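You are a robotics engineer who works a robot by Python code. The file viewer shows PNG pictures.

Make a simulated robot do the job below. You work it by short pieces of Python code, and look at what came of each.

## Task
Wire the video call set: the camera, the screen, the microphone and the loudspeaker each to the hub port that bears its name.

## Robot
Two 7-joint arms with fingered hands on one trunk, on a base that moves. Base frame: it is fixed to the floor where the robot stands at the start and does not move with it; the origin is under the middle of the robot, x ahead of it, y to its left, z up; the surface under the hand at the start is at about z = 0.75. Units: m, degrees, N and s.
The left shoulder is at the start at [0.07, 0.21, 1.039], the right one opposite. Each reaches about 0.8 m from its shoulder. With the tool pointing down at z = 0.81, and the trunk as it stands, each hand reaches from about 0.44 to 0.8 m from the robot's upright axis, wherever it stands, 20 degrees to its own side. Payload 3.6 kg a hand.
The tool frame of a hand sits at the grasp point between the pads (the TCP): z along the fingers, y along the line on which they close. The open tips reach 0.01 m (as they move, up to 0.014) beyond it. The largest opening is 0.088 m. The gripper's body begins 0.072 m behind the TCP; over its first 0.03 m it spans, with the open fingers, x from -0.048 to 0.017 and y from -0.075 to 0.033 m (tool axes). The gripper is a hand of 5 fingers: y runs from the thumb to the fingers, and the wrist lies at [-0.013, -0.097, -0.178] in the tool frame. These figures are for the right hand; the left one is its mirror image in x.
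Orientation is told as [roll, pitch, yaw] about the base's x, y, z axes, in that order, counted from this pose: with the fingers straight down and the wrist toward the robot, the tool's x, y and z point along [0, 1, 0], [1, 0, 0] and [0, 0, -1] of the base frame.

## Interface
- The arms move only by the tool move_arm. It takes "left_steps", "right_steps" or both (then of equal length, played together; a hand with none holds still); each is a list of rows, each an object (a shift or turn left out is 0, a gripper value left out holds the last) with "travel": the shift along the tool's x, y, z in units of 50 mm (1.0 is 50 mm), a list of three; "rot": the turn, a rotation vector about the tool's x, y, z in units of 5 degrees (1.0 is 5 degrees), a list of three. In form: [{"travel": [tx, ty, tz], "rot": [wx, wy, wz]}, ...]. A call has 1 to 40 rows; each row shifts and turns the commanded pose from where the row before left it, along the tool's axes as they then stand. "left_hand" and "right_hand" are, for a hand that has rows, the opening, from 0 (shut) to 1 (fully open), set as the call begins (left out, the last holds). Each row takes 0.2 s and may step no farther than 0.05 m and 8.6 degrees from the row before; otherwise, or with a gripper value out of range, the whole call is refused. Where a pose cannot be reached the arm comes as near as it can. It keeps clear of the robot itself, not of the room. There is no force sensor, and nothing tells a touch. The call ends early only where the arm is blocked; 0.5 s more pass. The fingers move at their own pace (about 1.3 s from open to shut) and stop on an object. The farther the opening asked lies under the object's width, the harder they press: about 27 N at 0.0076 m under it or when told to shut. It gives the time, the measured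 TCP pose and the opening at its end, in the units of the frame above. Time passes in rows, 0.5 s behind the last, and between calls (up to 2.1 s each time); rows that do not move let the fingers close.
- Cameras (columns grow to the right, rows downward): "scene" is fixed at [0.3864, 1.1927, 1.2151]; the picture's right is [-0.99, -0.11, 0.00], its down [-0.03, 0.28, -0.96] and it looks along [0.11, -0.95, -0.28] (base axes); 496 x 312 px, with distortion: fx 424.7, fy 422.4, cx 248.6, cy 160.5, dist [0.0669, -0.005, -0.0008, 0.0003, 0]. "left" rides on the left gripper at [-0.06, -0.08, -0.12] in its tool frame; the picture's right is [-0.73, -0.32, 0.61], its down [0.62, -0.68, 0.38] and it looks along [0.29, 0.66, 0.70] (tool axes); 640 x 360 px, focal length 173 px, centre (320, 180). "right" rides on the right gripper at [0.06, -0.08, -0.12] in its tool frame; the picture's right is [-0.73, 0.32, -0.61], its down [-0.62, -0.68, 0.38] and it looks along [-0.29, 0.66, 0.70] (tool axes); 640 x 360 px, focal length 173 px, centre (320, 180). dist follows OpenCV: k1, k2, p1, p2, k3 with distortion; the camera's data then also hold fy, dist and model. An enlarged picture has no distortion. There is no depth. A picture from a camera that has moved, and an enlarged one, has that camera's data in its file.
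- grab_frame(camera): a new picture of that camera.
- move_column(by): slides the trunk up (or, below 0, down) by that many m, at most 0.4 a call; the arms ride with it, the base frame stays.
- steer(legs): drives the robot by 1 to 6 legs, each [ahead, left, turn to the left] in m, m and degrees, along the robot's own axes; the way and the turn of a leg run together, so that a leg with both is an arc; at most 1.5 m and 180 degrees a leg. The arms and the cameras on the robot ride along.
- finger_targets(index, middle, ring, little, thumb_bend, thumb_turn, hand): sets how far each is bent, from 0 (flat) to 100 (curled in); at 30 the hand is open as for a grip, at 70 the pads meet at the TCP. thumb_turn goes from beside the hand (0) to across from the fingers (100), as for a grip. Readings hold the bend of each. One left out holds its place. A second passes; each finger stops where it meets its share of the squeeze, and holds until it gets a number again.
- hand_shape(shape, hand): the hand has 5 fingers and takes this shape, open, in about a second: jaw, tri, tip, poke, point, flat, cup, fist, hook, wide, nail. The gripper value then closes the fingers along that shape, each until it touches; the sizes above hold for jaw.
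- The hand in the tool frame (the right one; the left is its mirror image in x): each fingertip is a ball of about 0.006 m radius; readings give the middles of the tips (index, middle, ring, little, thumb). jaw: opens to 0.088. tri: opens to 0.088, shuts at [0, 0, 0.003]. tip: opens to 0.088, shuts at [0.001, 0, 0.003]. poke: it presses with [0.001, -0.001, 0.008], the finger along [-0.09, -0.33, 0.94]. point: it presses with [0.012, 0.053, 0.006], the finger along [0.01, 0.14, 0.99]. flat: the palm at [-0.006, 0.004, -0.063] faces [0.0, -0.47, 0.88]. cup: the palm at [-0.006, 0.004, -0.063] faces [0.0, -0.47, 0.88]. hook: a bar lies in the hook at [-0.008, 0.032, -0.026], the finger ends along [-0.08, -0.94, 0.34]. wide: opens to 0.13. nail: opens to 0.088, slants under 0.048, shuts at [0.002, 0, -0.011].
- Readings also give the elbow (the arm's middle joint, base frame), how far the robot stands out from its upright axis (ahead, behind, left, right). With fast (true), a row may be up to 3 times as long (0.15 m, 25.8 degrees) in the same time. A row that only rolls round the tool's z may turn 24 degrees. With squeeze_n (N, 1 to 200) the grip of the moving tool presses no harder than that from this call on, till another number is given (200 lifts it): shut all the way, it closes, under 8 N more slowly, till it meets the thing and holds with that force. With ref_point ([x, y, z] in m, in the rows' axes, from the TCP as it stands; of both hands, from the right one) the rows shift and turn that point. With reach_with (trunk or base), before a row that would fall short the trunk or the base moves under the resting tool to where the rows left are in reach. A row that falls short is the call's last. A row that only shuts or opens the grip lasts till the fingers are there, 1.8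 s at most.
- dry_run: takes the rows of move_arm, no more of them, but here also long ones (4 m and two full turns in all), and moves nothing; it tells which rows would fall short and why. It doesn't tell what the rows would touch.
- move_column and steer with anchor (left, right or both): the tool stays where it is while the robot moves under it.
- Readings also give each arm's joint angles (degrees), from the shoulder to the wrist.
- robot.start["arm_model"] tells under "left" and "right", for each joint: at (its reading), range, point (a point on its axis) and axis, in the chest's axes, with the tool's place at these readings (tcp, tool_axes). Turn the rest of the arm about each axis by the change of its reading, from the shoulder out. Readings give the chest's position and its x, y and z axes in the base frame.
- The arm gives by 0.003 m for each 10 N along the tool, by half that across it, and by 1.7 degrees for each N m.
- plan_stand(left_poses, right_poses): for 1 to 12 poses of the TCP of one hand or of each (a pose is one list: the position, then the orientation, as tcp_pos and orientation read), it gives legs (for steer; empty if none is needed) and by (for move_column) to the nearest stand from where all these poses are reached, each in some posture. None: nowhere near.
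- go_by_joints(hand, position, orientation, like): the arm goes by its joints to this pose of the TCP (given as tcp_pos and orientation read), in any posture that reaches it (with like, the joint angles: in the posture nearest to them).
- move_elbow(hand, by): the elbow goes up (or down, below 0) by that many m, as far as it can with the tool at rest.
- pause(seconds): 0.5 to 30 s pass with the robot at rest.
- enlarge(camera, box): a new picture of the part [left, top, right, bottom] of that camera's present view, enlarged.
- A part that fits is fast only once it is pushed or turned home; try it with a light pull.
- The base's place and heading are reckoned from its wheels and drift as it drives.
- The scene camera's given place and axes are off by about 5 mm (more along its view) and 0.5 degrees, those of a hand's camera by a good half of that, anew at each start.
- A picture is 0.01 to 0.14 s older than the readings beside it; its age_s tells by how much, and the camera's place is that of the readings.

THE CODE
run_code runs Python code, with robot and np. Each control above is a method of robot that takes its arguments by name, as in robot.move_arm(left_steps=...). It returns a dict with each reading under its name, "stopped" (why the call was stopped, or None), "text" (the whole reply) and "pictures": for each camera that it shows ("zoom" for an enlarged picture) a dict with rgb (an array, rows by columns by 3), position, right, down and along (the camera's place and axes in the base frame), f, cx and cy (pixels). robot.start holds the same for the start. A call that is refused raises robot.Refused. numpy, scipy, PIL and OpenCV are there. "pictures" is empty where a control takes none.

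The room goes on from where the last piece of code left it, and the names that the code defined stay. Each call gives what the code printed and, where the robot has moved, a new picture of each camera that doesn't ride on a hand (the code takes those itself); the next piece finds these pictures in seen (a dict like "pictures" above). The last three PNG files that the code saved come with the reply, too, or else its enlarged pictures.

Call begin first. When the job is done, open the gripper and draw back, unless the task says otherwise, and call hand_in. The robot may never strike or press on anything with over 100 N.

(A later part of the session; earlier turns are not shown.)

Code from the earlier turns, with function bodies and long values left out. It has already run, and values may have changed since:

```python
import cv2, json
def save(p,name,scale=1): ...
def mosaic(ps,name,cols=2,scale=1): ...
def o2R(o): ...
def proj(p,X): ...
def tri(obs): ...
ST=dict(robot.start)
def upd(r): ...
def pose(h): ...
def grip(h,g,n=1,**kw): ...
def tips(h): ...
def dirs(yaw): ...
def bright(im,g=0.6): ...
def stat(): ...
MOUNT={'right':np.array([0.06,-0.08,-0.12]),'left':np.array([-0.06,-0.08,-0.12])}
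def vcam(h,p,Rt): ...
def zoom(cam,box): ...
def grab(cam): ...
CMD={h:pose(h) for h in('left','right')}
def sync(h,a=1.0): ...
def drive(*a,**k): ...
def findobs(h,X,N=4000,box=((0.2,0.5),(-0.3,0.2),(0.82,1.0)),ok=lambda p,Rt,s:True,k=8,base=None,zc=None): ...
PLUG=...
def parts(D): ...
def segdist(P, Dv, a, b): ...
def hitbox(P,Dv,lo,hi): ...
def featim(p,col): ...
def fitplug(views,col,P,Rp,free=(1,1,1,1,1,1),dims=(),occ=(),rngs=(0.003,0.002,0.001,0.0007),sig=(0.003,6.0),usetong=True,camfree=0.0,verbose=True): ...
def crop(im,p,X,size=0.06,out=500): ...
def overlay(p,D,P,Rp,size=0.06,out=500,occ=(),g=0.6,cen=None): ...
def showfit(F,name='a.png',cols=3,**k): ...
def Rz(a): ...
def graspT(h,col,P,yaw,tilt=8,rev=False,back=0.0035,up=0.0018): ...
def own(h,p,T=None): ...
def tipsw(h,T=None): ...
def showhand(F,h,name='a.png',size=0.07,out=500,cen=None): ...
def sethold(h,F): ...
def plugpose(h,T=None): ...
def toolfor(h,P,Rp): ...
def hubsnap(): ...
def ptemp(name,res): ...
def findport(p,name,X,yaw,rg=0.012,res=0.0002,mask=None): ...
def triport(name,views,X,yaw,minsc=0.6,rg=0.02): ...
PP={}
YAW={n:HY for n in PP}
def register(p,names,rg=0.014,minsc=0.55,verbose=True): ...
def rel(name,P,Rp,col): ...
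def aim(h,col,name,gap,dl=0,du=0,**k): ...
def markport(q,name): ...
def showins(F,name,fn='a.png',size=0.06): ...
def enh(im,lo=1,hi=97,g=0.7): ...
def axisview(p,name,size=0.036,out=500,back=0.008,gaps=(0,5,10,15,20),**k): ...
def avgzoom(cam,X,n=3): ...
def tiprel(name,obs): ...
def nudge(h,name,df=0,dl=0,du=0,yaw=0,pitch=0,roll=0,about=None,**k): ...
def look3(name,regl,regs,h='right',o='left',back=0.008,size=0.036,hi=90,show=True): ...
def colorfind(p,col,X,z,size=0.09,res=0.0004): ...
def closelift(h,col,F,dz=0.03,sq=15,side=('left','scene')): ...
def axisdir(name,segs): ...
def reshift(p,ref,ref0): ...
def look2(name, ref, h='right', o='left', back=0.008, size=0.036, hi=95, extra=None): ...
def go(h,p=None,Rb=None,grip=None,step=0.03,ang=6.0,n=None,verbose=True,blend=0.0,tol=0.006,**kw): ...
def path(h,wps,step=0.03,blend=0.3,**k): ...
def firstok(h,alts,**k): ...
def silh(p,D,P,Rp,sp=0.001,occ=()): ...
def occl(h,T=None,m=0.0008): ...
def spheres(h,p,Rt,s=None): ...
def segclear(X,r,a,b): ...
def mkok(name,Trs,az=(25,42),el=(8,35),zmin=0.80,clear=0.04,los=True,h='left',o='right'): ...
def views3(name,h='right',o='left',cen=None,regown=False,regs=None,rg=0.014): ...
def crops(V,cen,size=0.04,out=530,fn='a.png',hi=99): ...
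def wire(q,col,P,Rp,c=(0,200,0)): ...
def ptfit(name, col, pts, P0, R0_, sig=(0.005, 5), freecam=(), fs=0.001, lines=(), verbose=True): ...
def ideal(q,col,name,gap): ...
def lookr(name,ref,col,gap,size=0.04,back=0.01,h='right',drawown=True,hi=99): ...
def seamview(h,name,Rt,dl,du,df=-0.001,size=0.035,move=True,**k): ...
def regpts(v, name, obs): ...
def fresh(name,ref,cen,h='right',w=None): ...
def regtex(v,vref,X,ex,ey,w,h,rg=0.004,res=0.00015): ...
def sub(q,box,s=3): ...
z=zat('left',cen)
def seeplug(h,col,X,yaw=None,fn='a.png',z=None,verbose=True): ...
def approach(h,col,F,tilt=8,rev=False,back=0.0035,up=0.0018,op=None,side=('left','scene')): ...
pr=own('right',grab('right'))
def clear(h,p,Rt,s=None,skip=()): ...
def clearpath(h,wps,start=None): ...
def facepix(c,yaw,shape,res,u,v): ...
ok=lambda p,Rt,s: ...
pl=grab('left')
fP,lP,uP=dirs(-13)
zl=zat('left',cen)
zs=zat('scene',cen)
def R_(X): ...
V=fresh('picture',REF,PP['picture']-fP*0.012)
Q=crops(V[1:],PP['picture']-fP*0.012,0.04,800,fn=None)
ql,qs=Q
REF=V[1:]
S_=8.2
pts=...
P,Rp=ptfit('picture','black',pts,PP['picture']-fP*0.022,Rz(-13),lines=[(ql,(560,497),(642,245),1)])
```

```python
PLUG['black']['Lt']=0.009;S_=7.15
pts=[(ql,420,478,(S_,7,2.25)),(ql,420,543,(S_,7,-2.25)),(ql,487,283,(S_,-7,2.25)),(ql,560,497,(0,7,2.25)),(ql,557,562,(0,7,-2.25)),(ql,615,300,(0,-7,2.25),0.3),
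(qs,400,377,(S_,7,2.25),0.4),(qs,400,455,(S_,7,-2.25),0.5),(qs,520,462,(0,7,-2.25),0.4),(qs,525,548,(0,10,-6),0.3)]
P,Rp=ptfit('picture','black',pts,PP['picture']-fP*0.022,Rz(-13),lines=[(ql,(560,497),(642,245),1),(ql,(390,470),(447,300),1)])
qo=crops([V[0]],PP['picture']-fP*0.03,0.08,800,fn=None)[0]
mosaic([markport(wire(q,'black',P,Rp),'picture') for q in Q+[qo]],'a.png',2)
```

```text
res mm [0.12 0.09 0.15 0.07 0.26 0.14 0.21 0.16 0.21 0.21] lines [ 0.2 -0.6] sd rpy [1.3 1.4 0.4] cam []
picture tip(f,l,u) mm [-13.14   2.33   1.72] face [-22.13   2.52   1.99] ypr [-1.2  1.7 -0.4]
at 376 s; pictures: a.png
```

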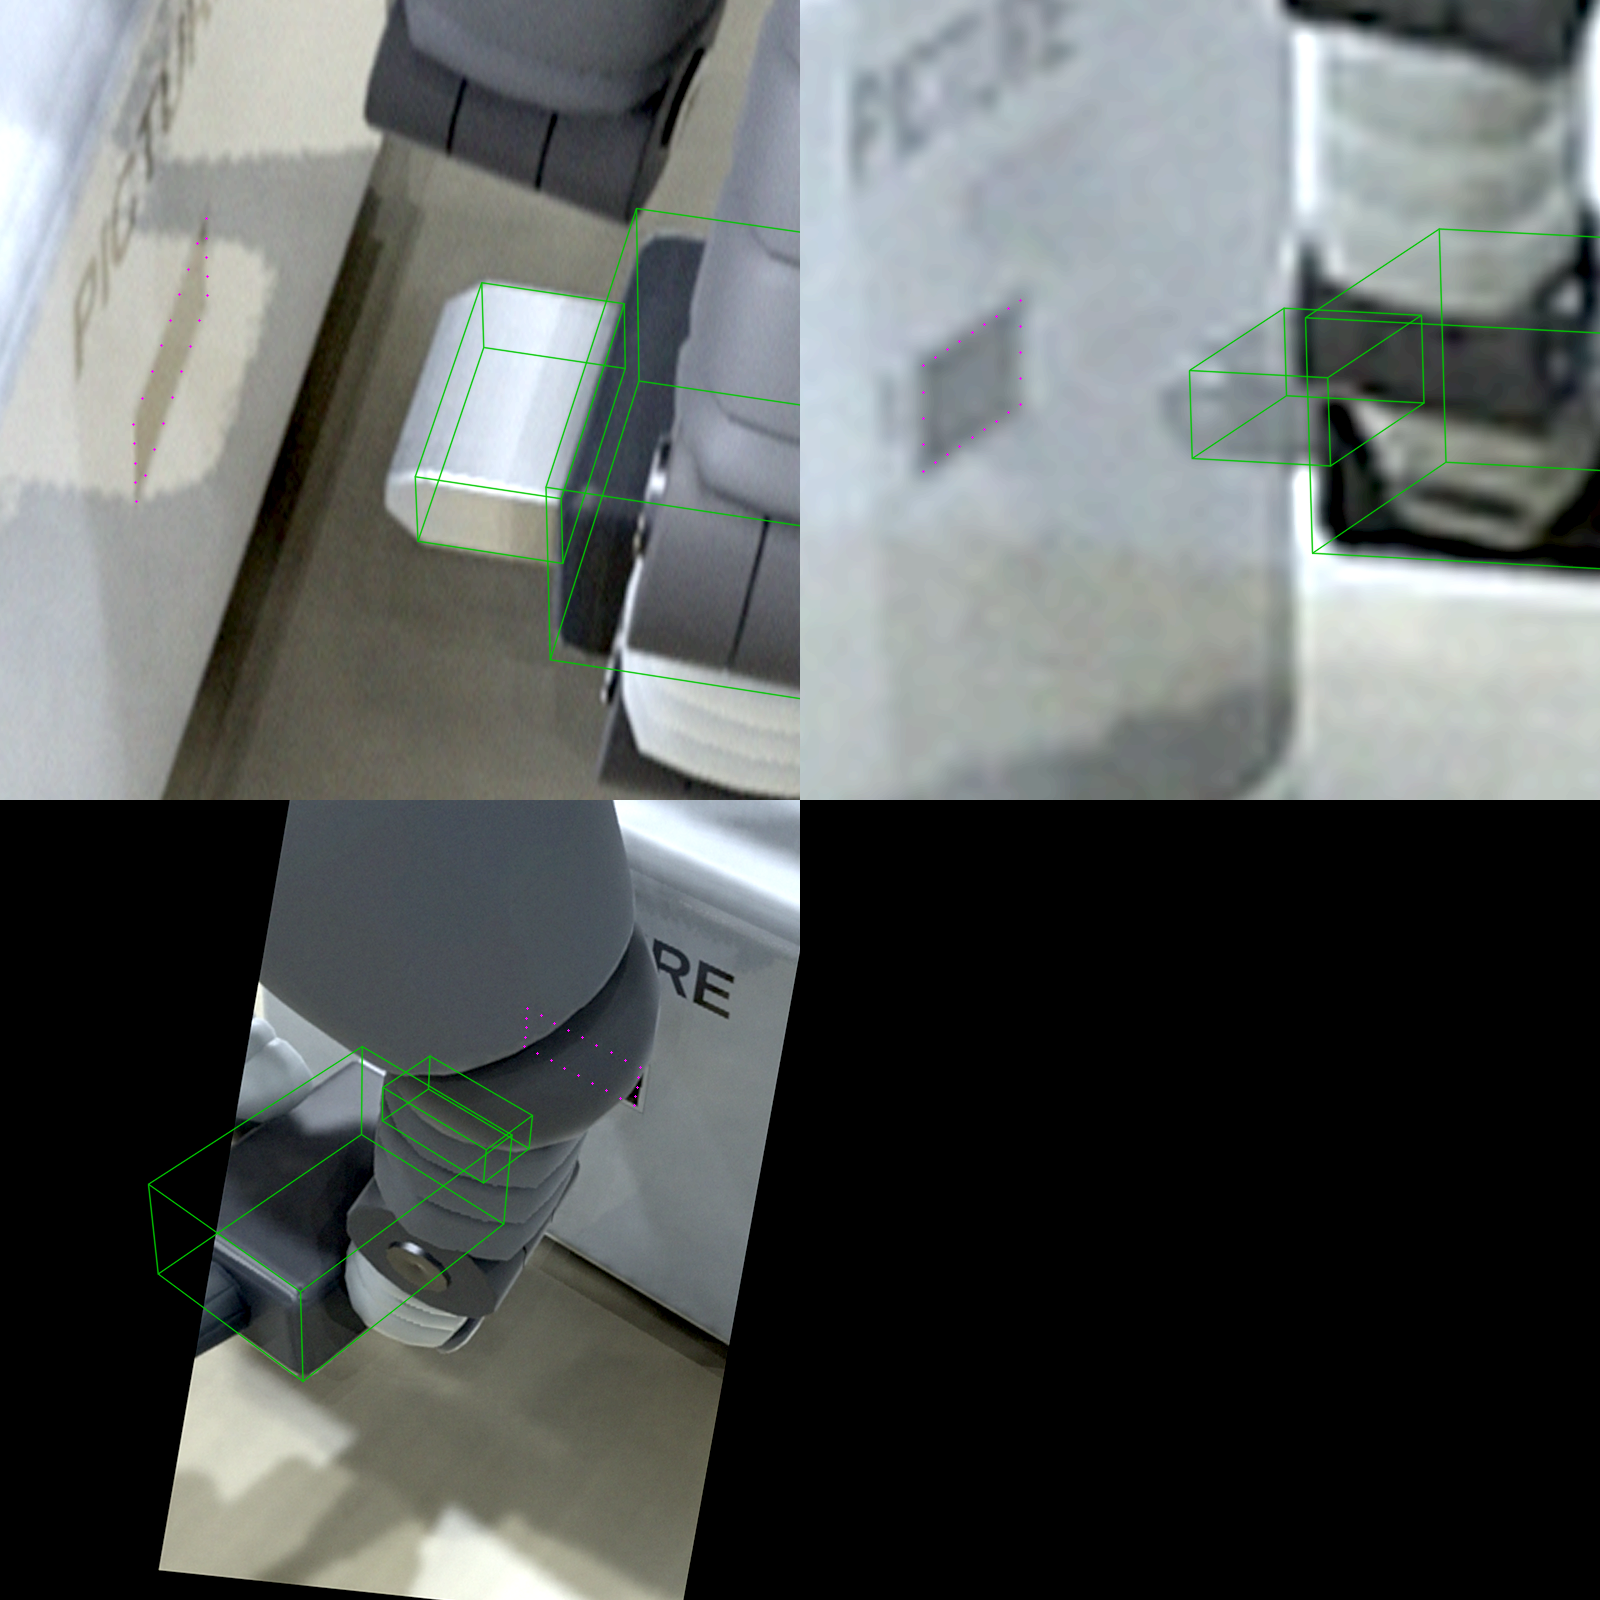

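```python
tip=P+Rp@[0.009,0,0]
nudge('right','picture',df=9.5,dl=-2.2,du=-1.6,yaw=1.0,pitch=-1.2,about=tip,step=0.004)
upd(robot.pause(seconds=0.5))
V=fresh('picture',REF,PP['picture']-fP*0.008)
Q=crops(V[1:],PP['picture']-fP*0.008,0.04,800,fn=None);mosaic(Q,'a.png',2)
mosaic([ideal(q,'black','picture',0.0035) for q in Q],'c.png',2)
```

```text
right at [ 0.5436 -0.6342  0.7906] err [0.  0.7 0. ] [-0.1  0.1 -0. ] w 0.0148 q [  41   66  -82   51  146  -58 -135] stop None
at 377 s; pictures: scene, a.png, c.png
```

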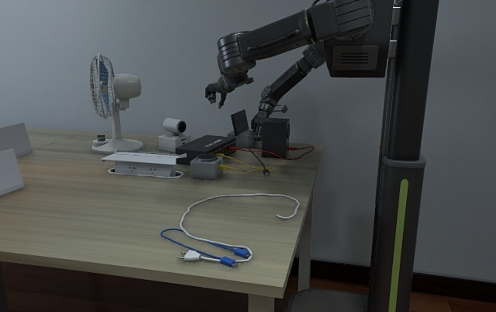

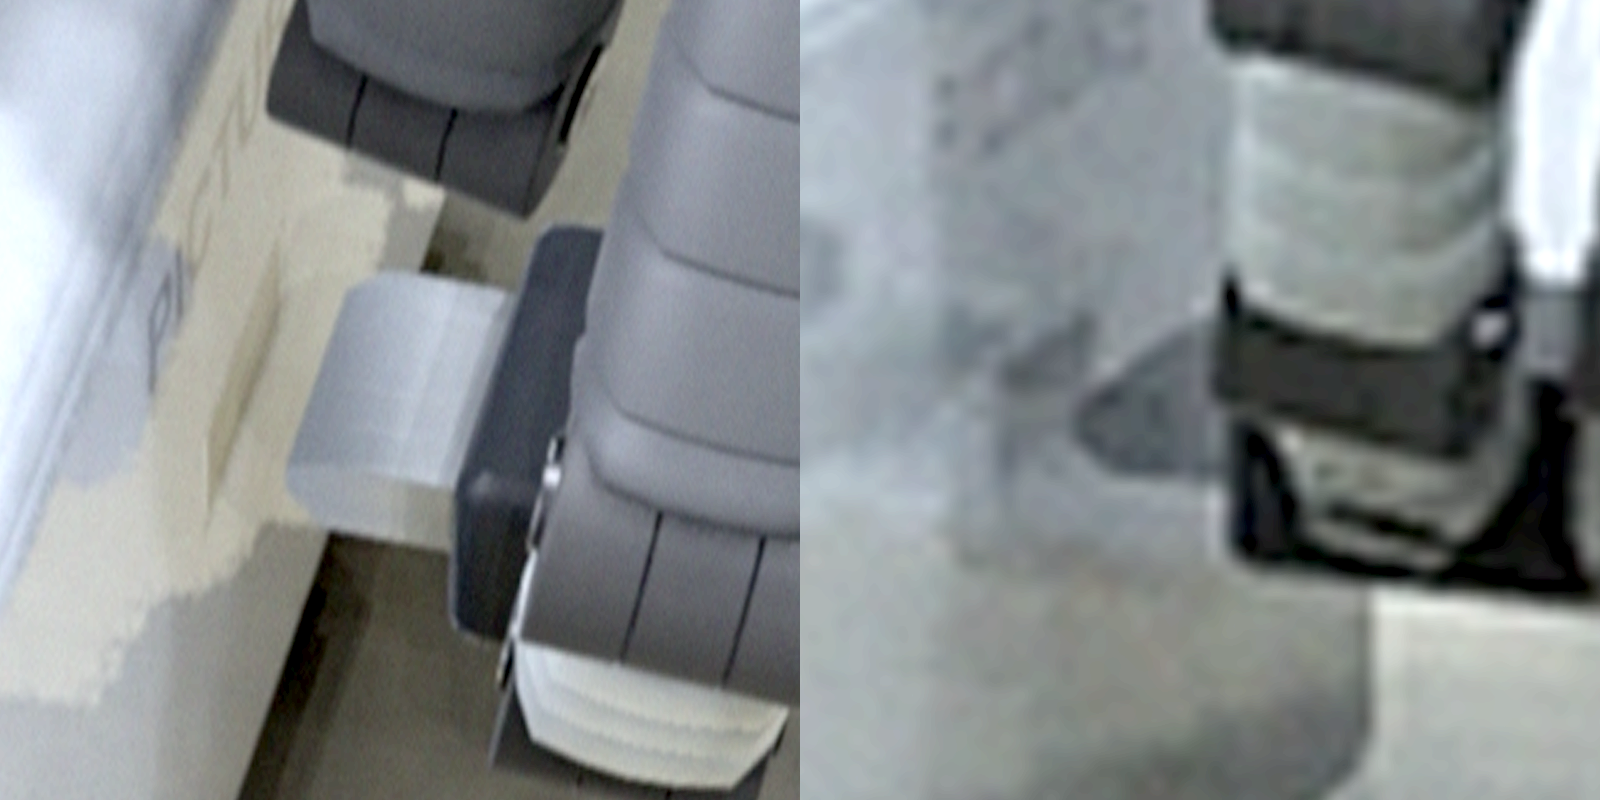

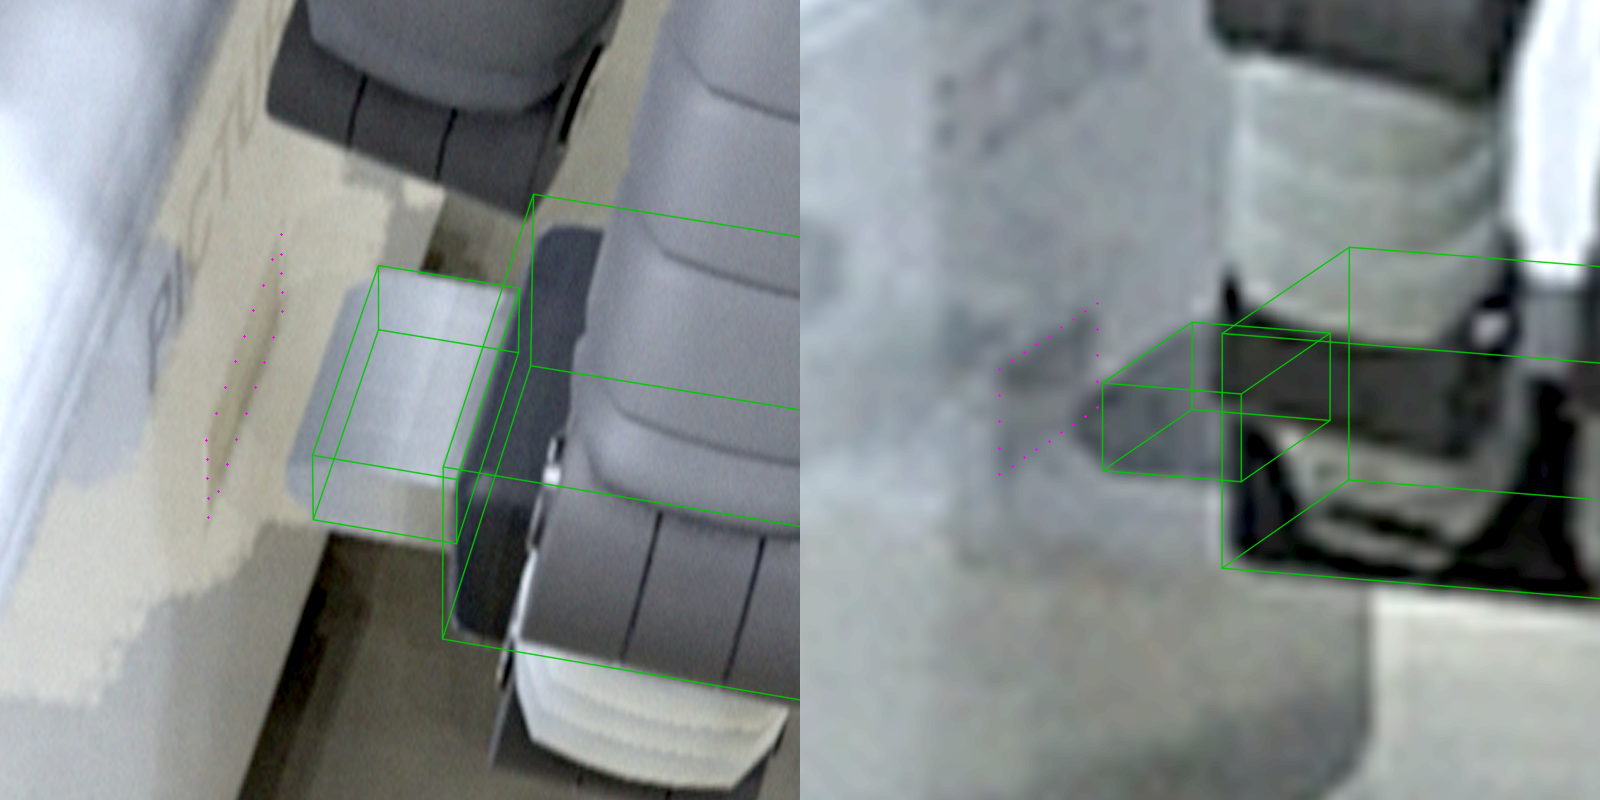

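```python
nudge('right','picture',df=7.5,dl=-0.3,du=0.1,n=5)
upd(robot.pause(seconds=0.5))
V=fresh('picture',REF,PP['picture']-fP*0.005)
Q=crops(V[1:],PP['picture']-fP*0.005,0.05,800,fn=None)
mosaic([ideal(q,'black','picture',-0.004) for q in Q],'a.png',2)
```

```text
right at [ 0.5484 -0.6348  0.7895] err [-2.4  2.  -1.2] [ 0.   0.2 -0. ] w 0.0148 q [  42   64  -81   48  145  -60 -135] stop None
at 379 s; pictures: scene, a.png
```

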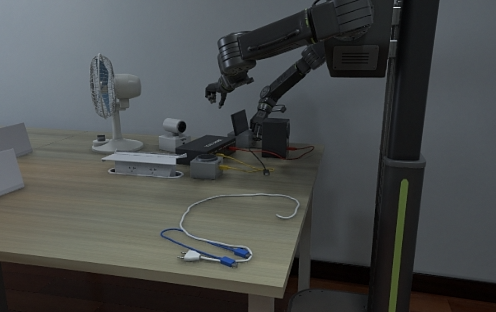

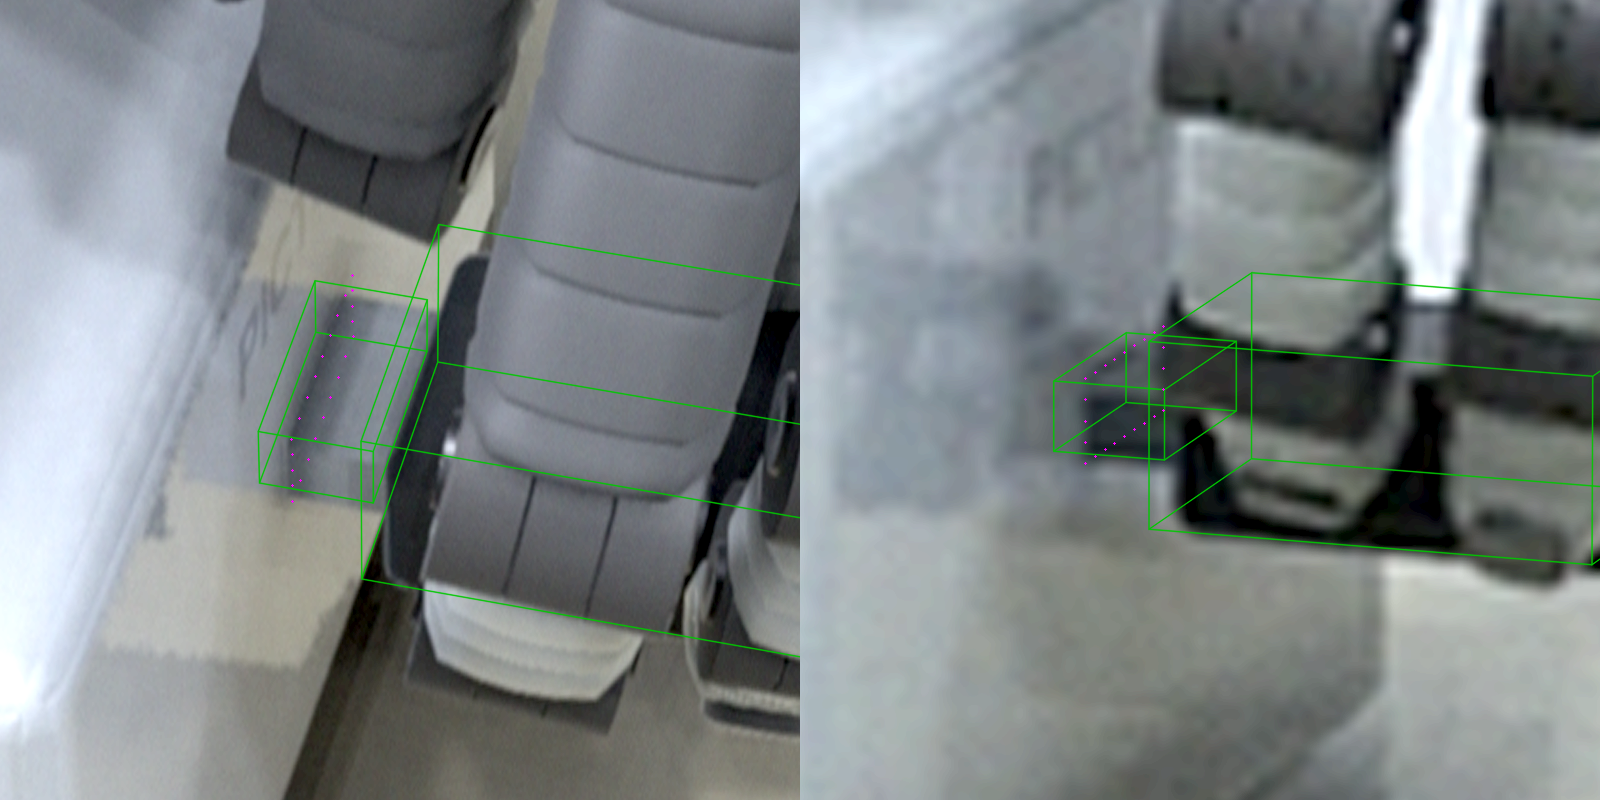

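```python
print(R_(pose('right')[0]),R_(CMD['right'][0]))
nudge('right','picture',df=6,n=4,tol=0.02)
upd(robot.pause(seconds=0.5));print(R_(pose('right')[0]),R_(CMD['right'][0]))
V=fresh('picture',REF,PP['picture']-fP*0.005)
Q=crops(V[1:],PP['picture']-fP*0.005,0.06,800,fn=None)
mosaic([markport(q,'picture') for q in Q],'a.png',2)
```

```text
[-26.5   3.1   6.5] [-23.9   1.7   7.2]
right at [ 0.554  -0.6379  0.7897] err [-2.7  0.3 -1. ] [ 0.1  0.1 -0. ] w 0.0148 q [  42   62  -81   46  145  -61 -135] stop None
[-20.3   1.3   6.2] [-17.9   1.7   7.2]
at 381 s; pictures: scene, a.png
```

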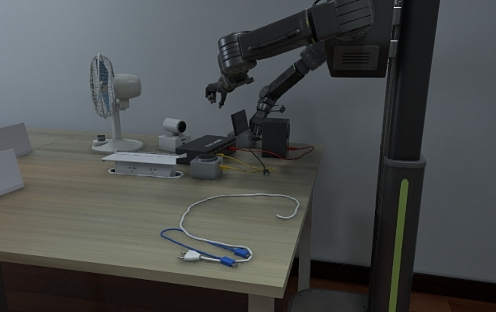

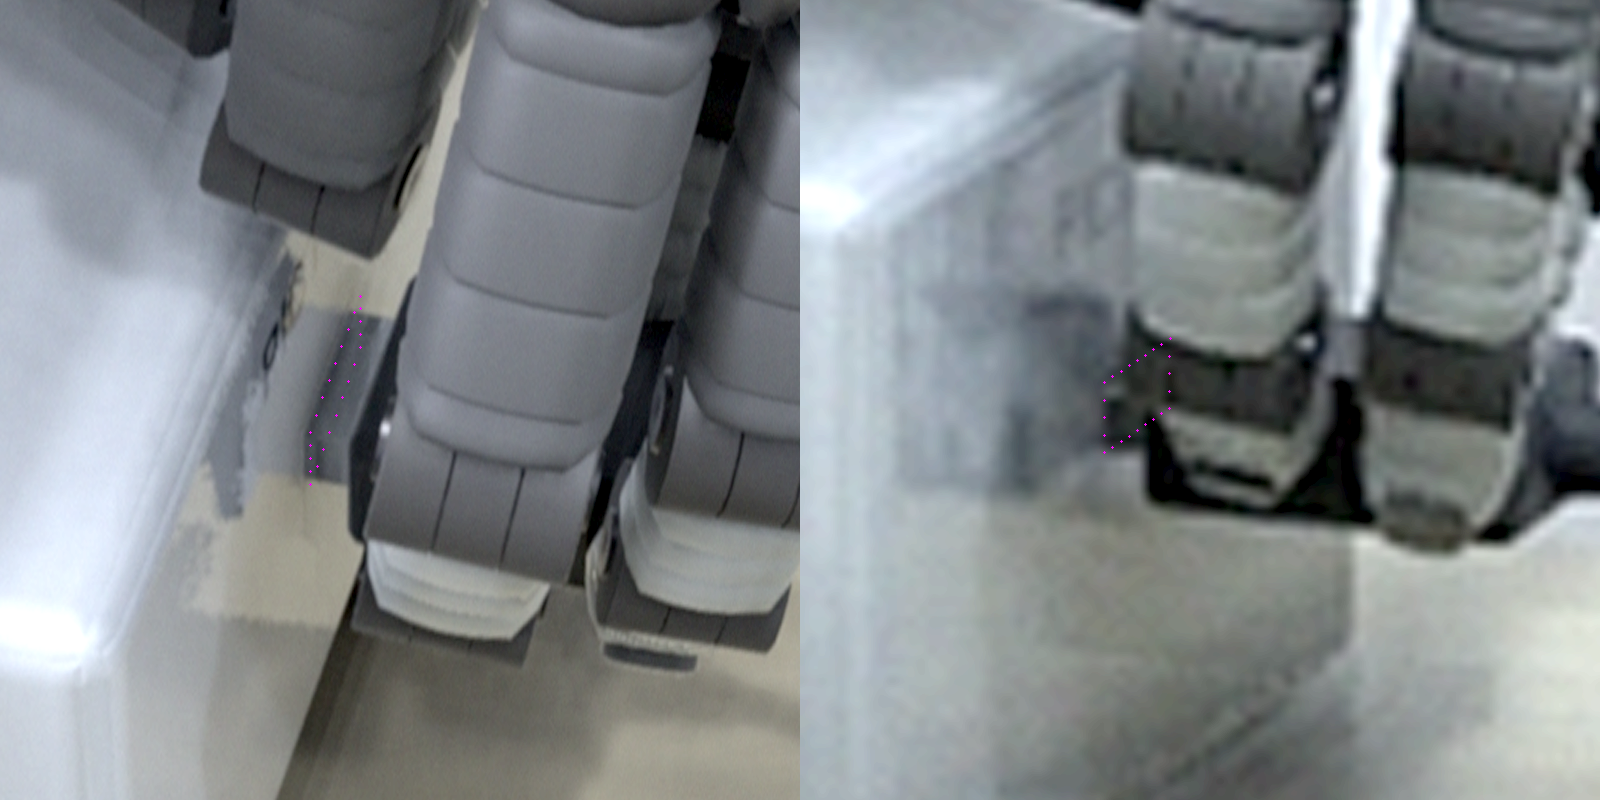

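```python
def step_(df,name='picture',size=0.06,h='right',**k):
    global V,Q
    f,l,u=dirs(YAW[name]);rr=lambda X:np.round(Rz(YAW[name]).T@(X-PP[name])*1000,1)
    nudge(h,name,df=df,n=max(2,int(abs(df)/1.3)),tol=0.02,**k)
    upd(robot.pause(seconds=0.5));print('meas',rr(pose(h)[0]),'cmd',rr(CMD[h][0]),'w',ST[h+'_gripper_width'])
    V=fresh(name,REF,PP[name]-f*0.005,h)
    Q=crops(V[1:],PP[name]-f*0.005,size,800,fn=None)
    mosaic([markport(q,name) for q in Q],'a.png',2)
step_(4)
```

```text
right at [ 0.5571 -0.6382  0.7904] err [-3.5  0.9 -0.3] [ 0.1  0.1 -0. ] w 0.0148 q [  43   61  -81   44  145  -62 -135] stop None
meas [-17.3   1.6   7. ] cmd [-13.9   1.7   7.2] w 0.0148
at 383 s; pictures: scene, a.png
```

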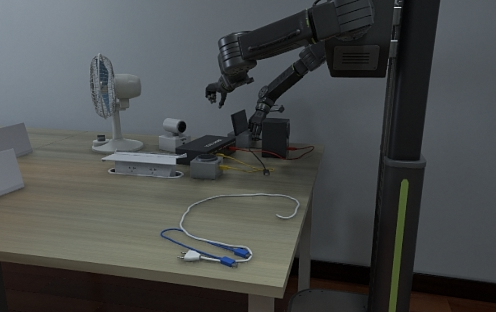

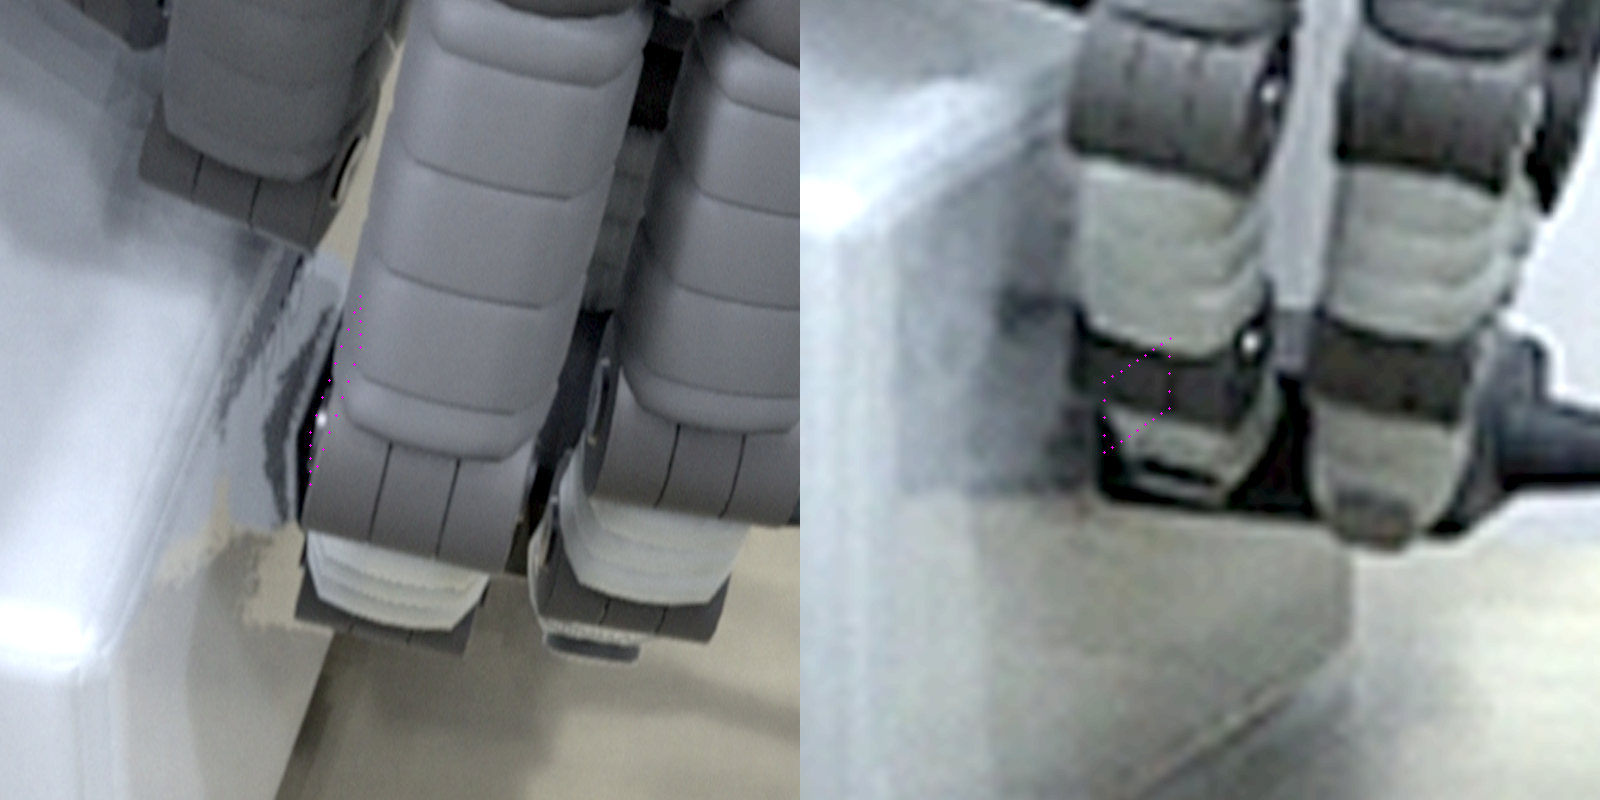

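```python
Qb=Q
step_(2)
mosaic([ideal(q,'black','picture',-0.009) for q in Q],'a.png',2)
def shiftpx(a,b,box):
    x0,y0,x1,y1=box;g=lambda q:cv2.cvtColor(q['rgb'].astype(np.uint8),cv2.COLOR_RGB2GRAY).astype(np.float32)
    t=g(a)[y0:y1,x0:x1];m=cv2.matchTemplate(g(b),t,cv2.TM_CCOEFF_NORMED);_,s,_,l=cv2.minMaxLoc(m);return (l[0]-x0,l[1]-y0,round(s,2))
print('base corner',shiftpx(Qb[0],Q[0],(10,560,160,760)),'finger',shiftpx(Qb[0],Q[0],(320,400,520,660)))
```

```text
right at [ 0.5578 -0.6401  0.7907] err [-4.7 -0.6  0. ] [ 0.1  0.1 -0. ] w 0.0147 q [  43   61  -81   43  144  -63 -135] stop None
meas [-15.9   0.1   7.4] cmd [-11.9   1.7   7.2] w 0.0149
base corner (-3, 1, 1.0) finger (14, 1, 0.91)
at 384 s; pictures: scene, a.png
```

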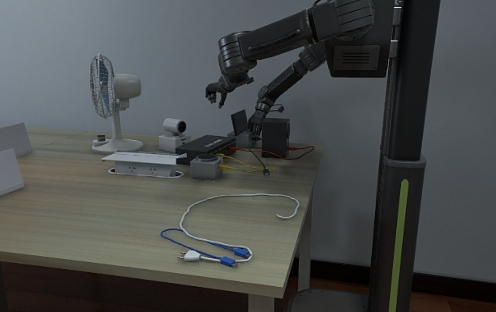

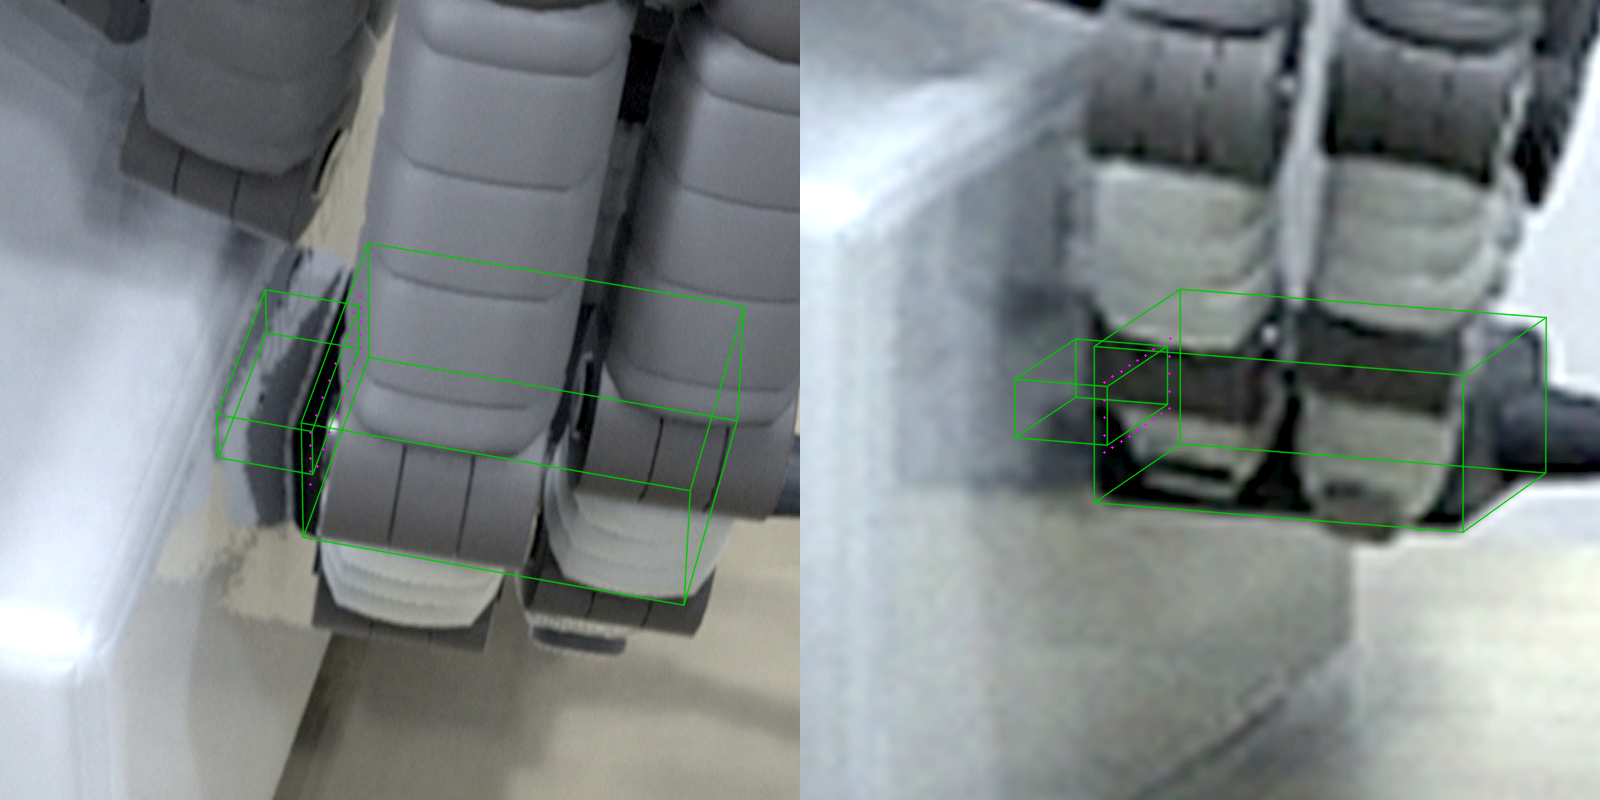

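```python
Qb=Q
step_(-7)
print('base corner',shiftpx(Qb[0],Q[0],(10,560,160,760)),'finger',shiftpx(Qb[0],Q[0],(320,400,520,660)))
mosaic([ideal(q,'black','picture',-0.009) for q in Q],'a.png',2)
```

```text
right at [ 0.5573 -0.6383  0.7916] err [ 1.6 -0.3  0.9] [ 0.1 -0.2 -0.1] w 0.015 q [  42   63  -80   46  145  -61 -135] stop None
meas [-17.5   1.7   8. ] cmd [-18.9   1.7   7.2] w 0.0149
base corner (15, -2, 1.0) finger (39, 5, 0.96)
at 385 s; pictures: scene, a.png
```

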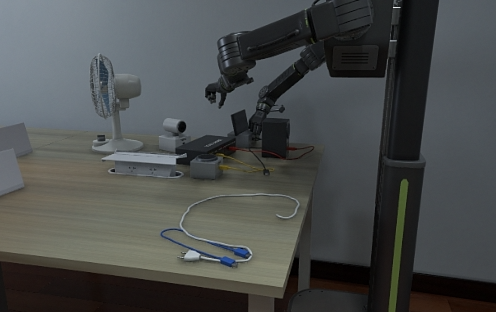

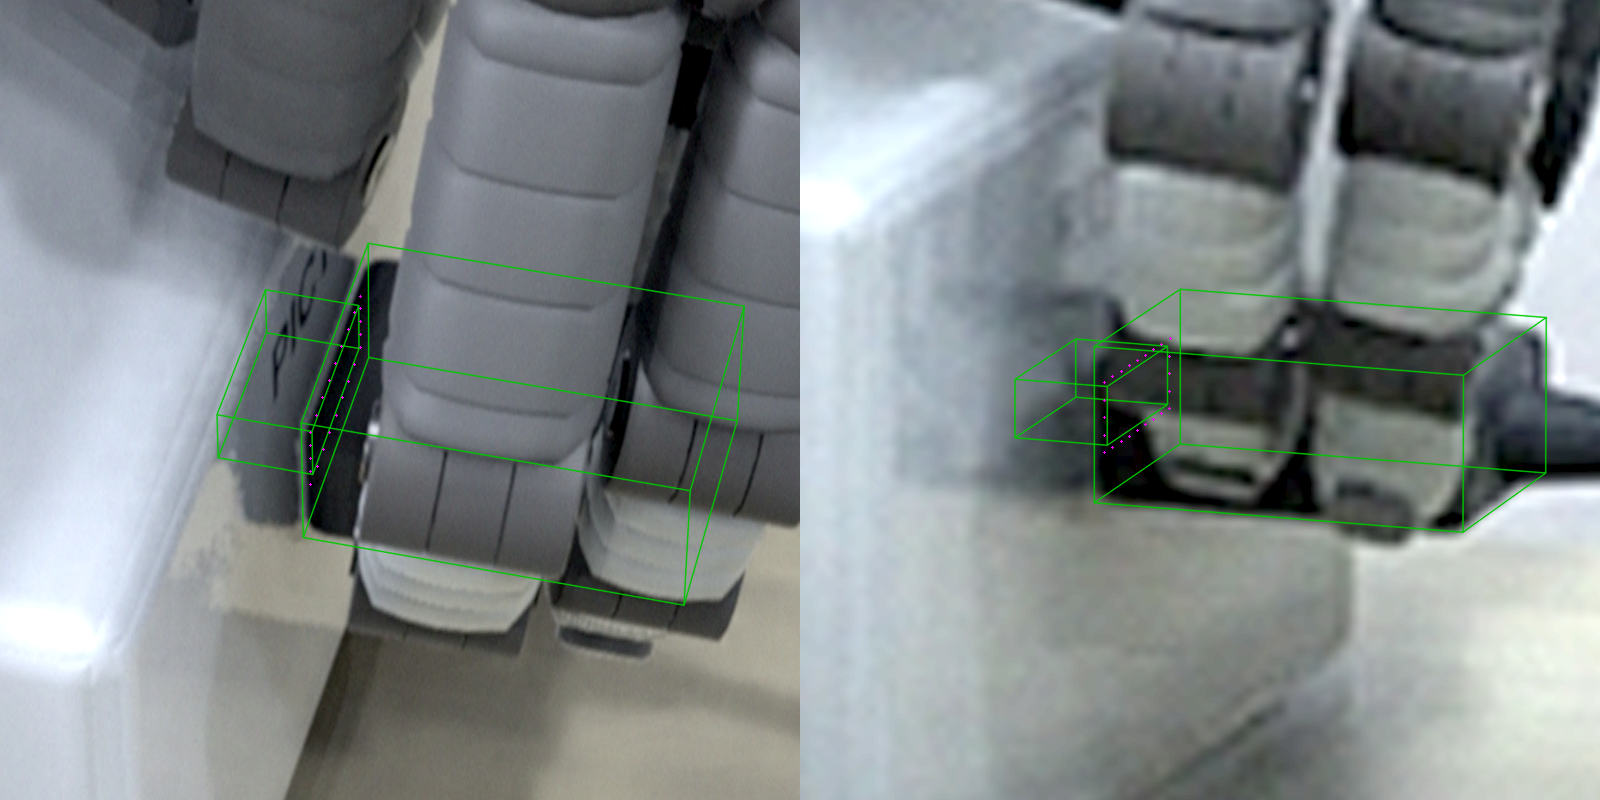

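```python
nudge('right','picture',df=1.3,n=2,tol=0.02)
grip('right',(0.020+0.008)/0.088,3);tips('right')
nudge('right','picture',df=-3,du=16,n=4,tol=0.02)
nudge('right','picture',df=-12,du=45,step=0.015)
upd(robot.pause(seconds=0.5))
V=fresh('picture',REF,PP['picture']-fP*0.012)
Q=crops(V[1:],PP['picture']-fP*0.012,0.06,800,fn=None);mosaic(Q,'a.png',2)
stat()
```

```text
right at [ 0.5569 -0.6383  0.7914] err [-0.1 -0.1  0.7] [ 0.1 -0.2 -0.1] w 0.015 q [  42   63  -80   46  145  -61 -135] stop None
right tri w 0.0264 bend [57.0, 57.0, 95.0, 97.0, 57.0, 100.0] tips [[0.0071, 0.0199, 0.0042], [-0.0072, 0.02, 0.0039], [-0.021, -0.0061, -0.0471], [-0.031, -0.0068, -0.0528], [0.0001, -0.021, 0.0021]]
right at [ 0.5539 -0.6375  0.8049] err [-0.1  0.1 -1.8] [ 0.1 -0.2 -0. ] w 0.0264 q [  43   66  -80   51  144  -60 -133] stop None
right at [ 0.5413 -0.6349  0.8512] err [-1.  -0.  -0.5] [ 0.  -0.2 -0. ] w 0.0264 q [  44   76  -79   66  141  -58 -126] stop None
left [0.6905, -0.4046, 0.9747] [-10.8, -24.1, -37.0] q [73.1, -5.5, -102.2, 73.2, 12.7, -40.0, 90.5] elb [0.5511, 0.0089, 1.1736] w 0.0246
right [0.5412, -0.6344, 0.8512] [-11.4, -0.2, 77.8] q [44.1, 75.6, -79.0, 65.8, 140.9, -57.7, -126.1] elb [0.2777, -0.6223, 1.1968] w 0.0264
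base [0.1789, -0.1127, -5.4] chest [0.182, -0.1124, 1.2679] t 391.3
at 391 s; pictures: scene, a.png
```

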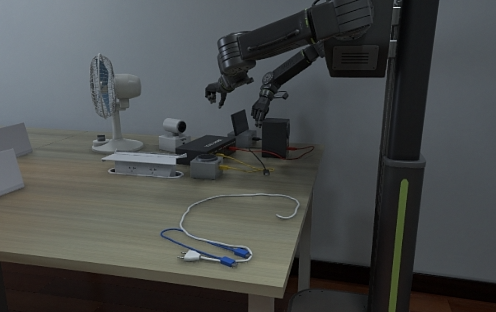

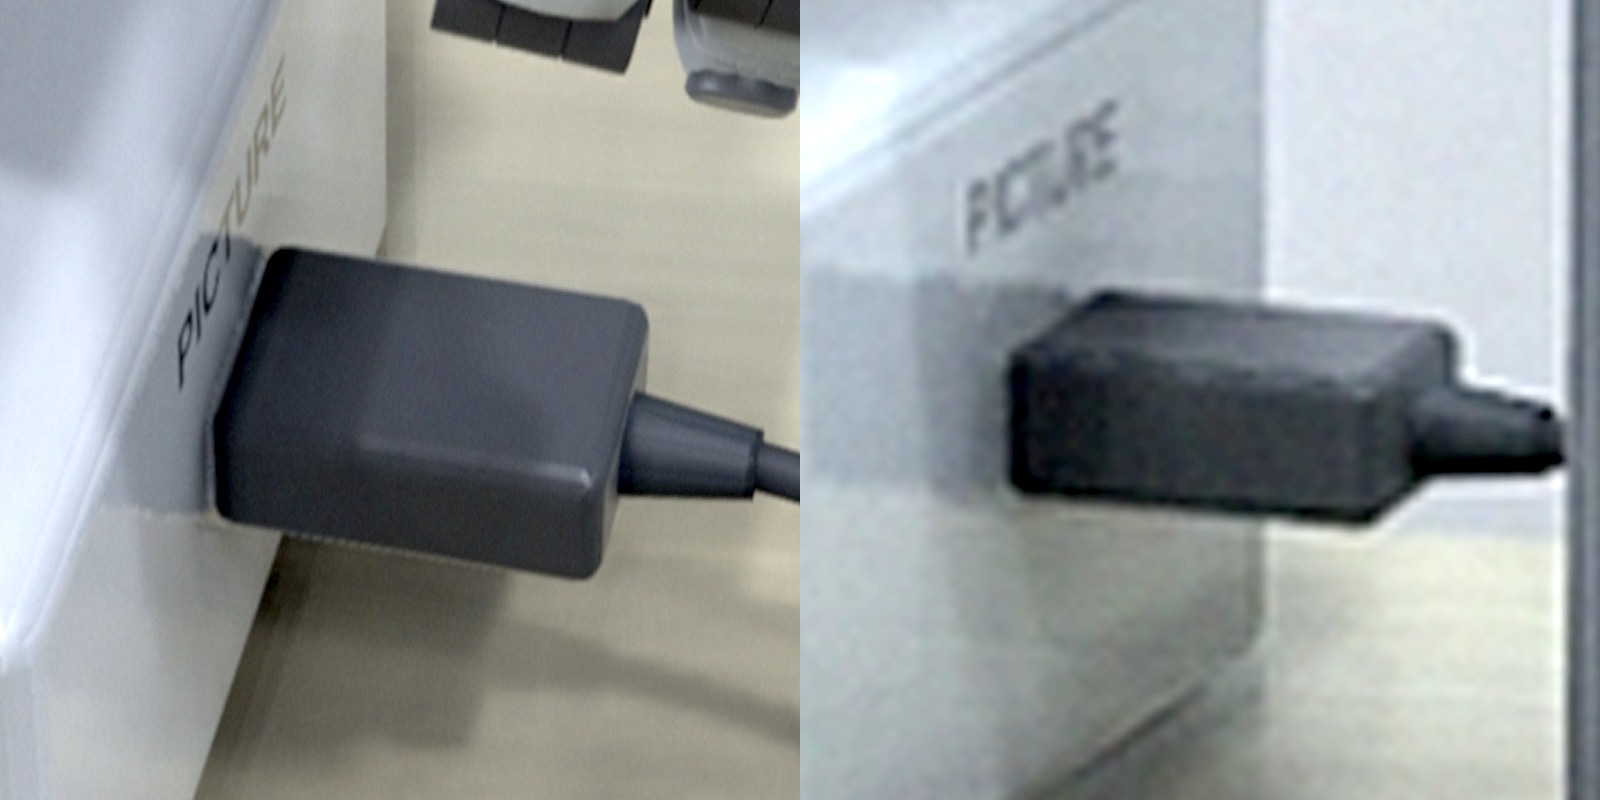

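```python
Rt=o2R([-11,-24,-25])
q=seamview('left','picture',Rt,0.27,0.275,df=-0.002)
pl=grab('left');pr=grab('right')
mosaic([q],'a.png',1)
mosaic([dict(rgb=bright(pl['rgb'])),dict(rgb=bright(pr['rgb']))],'b.png',2)
z=zoom('scene',[170,100,330,200]);save(dict(rgb=bright(z['rgb'])),'c.png',2)
```

```text
left at [ 0.7621 -0.4004  0.9708] err [ 0.5  0.4 -2.2] [-0.   0.1 -0.1] w 0.0246 q [ 69 -12 -94  54  13 -40  85] stop None
Traceback (most recent call last):
  File "code149", line 3, in <module>
    q=seamview('left','picture',Rt,0.27,0.275,df=-0.002)
  File "code92", line 5, in seamview
    v=own(h,zat(h,PP[name]));return crops([v],PP[name]-f*0.005,size,fn=None)[0]
                                    ~~~~~^^^^^^^^^^^^^^^^^^^^^^^^^^^^^^^^^^^
  File "code82", line 6, in crops
    q=crop(v['rgb'],v,cen,size,out);q['rgb']=enh(q['rgb'],0.5,hi,0.75);Q.append(q)
                                             ~~~^^^^^^^^^^^^^^^^^^^^^^
  File "code40", line 3, in enh
    im=np.asarray(im).astype(np.float32);m=im.sum(2)>0;a,b=np.percentile(im[m],[lo,hi]);return (255*np.clip((im-a)/(b-a+1e-6),0,1)**g).astype(np.uint8)
                                                           ~~~~~~~~~~~~~^^^^^^^^^^^^^^^
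IndexError: index -1 is out of bounds for axis 0 with size 0
at 393 s; pictures: scene, 1176_zoom.png
```

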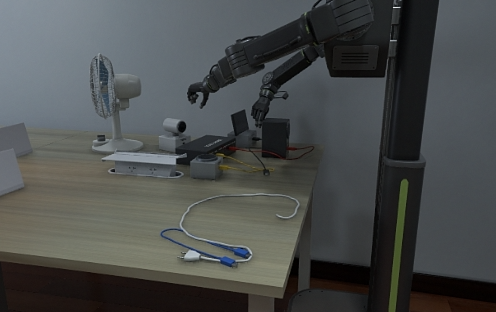

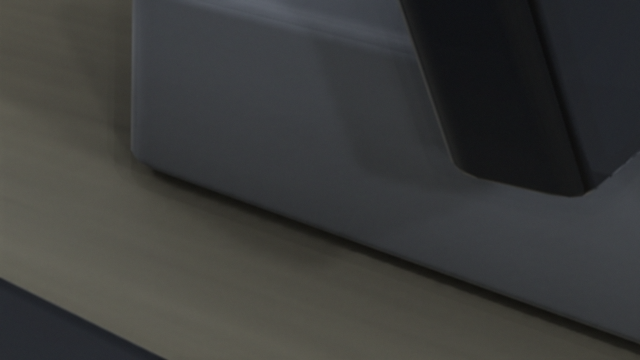

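```python
c=PP['picture']-fP*0.002+lP*0.27+uP*0.275
alts=[]
for o in ([-11,-24,-55],[-15,-20,-50],[-20,-15,-45]):
    Rt=o2R(o);p=c-Rt@MOUNT['left'];print(o,p,proj(vcam('left',p,Rt),PP['picture']),clear('left',p,Rt));alts.append([(p,Rt)])
firstok('left',alts);upd(robot.pause(seconds=0.5))
q=seamview('left','picture',Rt,0.27,0.275,move=False)
pl=grab('left');pr=grab('right')
mosaic([q],'a.png',1)
mosaic([dict(rgb=bright(pl['rgb'])),dict(rgb=bright(pr['rgb']))],'b.png',2)
z=zoom('scene',[170,100,330,200]);save(dict(rgb=bright(z['rgb'])),'c.png',2)
```

```text
[-11, -24, -55] [ 0.734  -0.4626  0.973 ] [[530.1321 191.9841]] {}
[-15, -20, -50] [ 0.7303 -0.4551  0.9623] [[519.6957 192.8942]] {}
[-20, -15, -45] [ 0.7223 -0.4485  0.9505] [[502.6606 195.5415]] {}
skip: left hand would fall short: row 1 (row 1: joint 2 at its end (1 is at the shoulder); short by 0.006 m and 3.0 degrees; the last po
skip: left hand would fall short: row 1 (row 1: the arm would meet the robot's body; short by 0.004 m and 2.0 degrees; the last pose is 
left at [ 0.7271 -0.4465  0.9516] err [4.8 2.  1.1] [-0.1 -0.6  1.3] w 0.0246 q [ 68 -22 -90  30  81 -21  13] stop None
at 395 s; pictures: scene, a.png, b.png, c.png
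```

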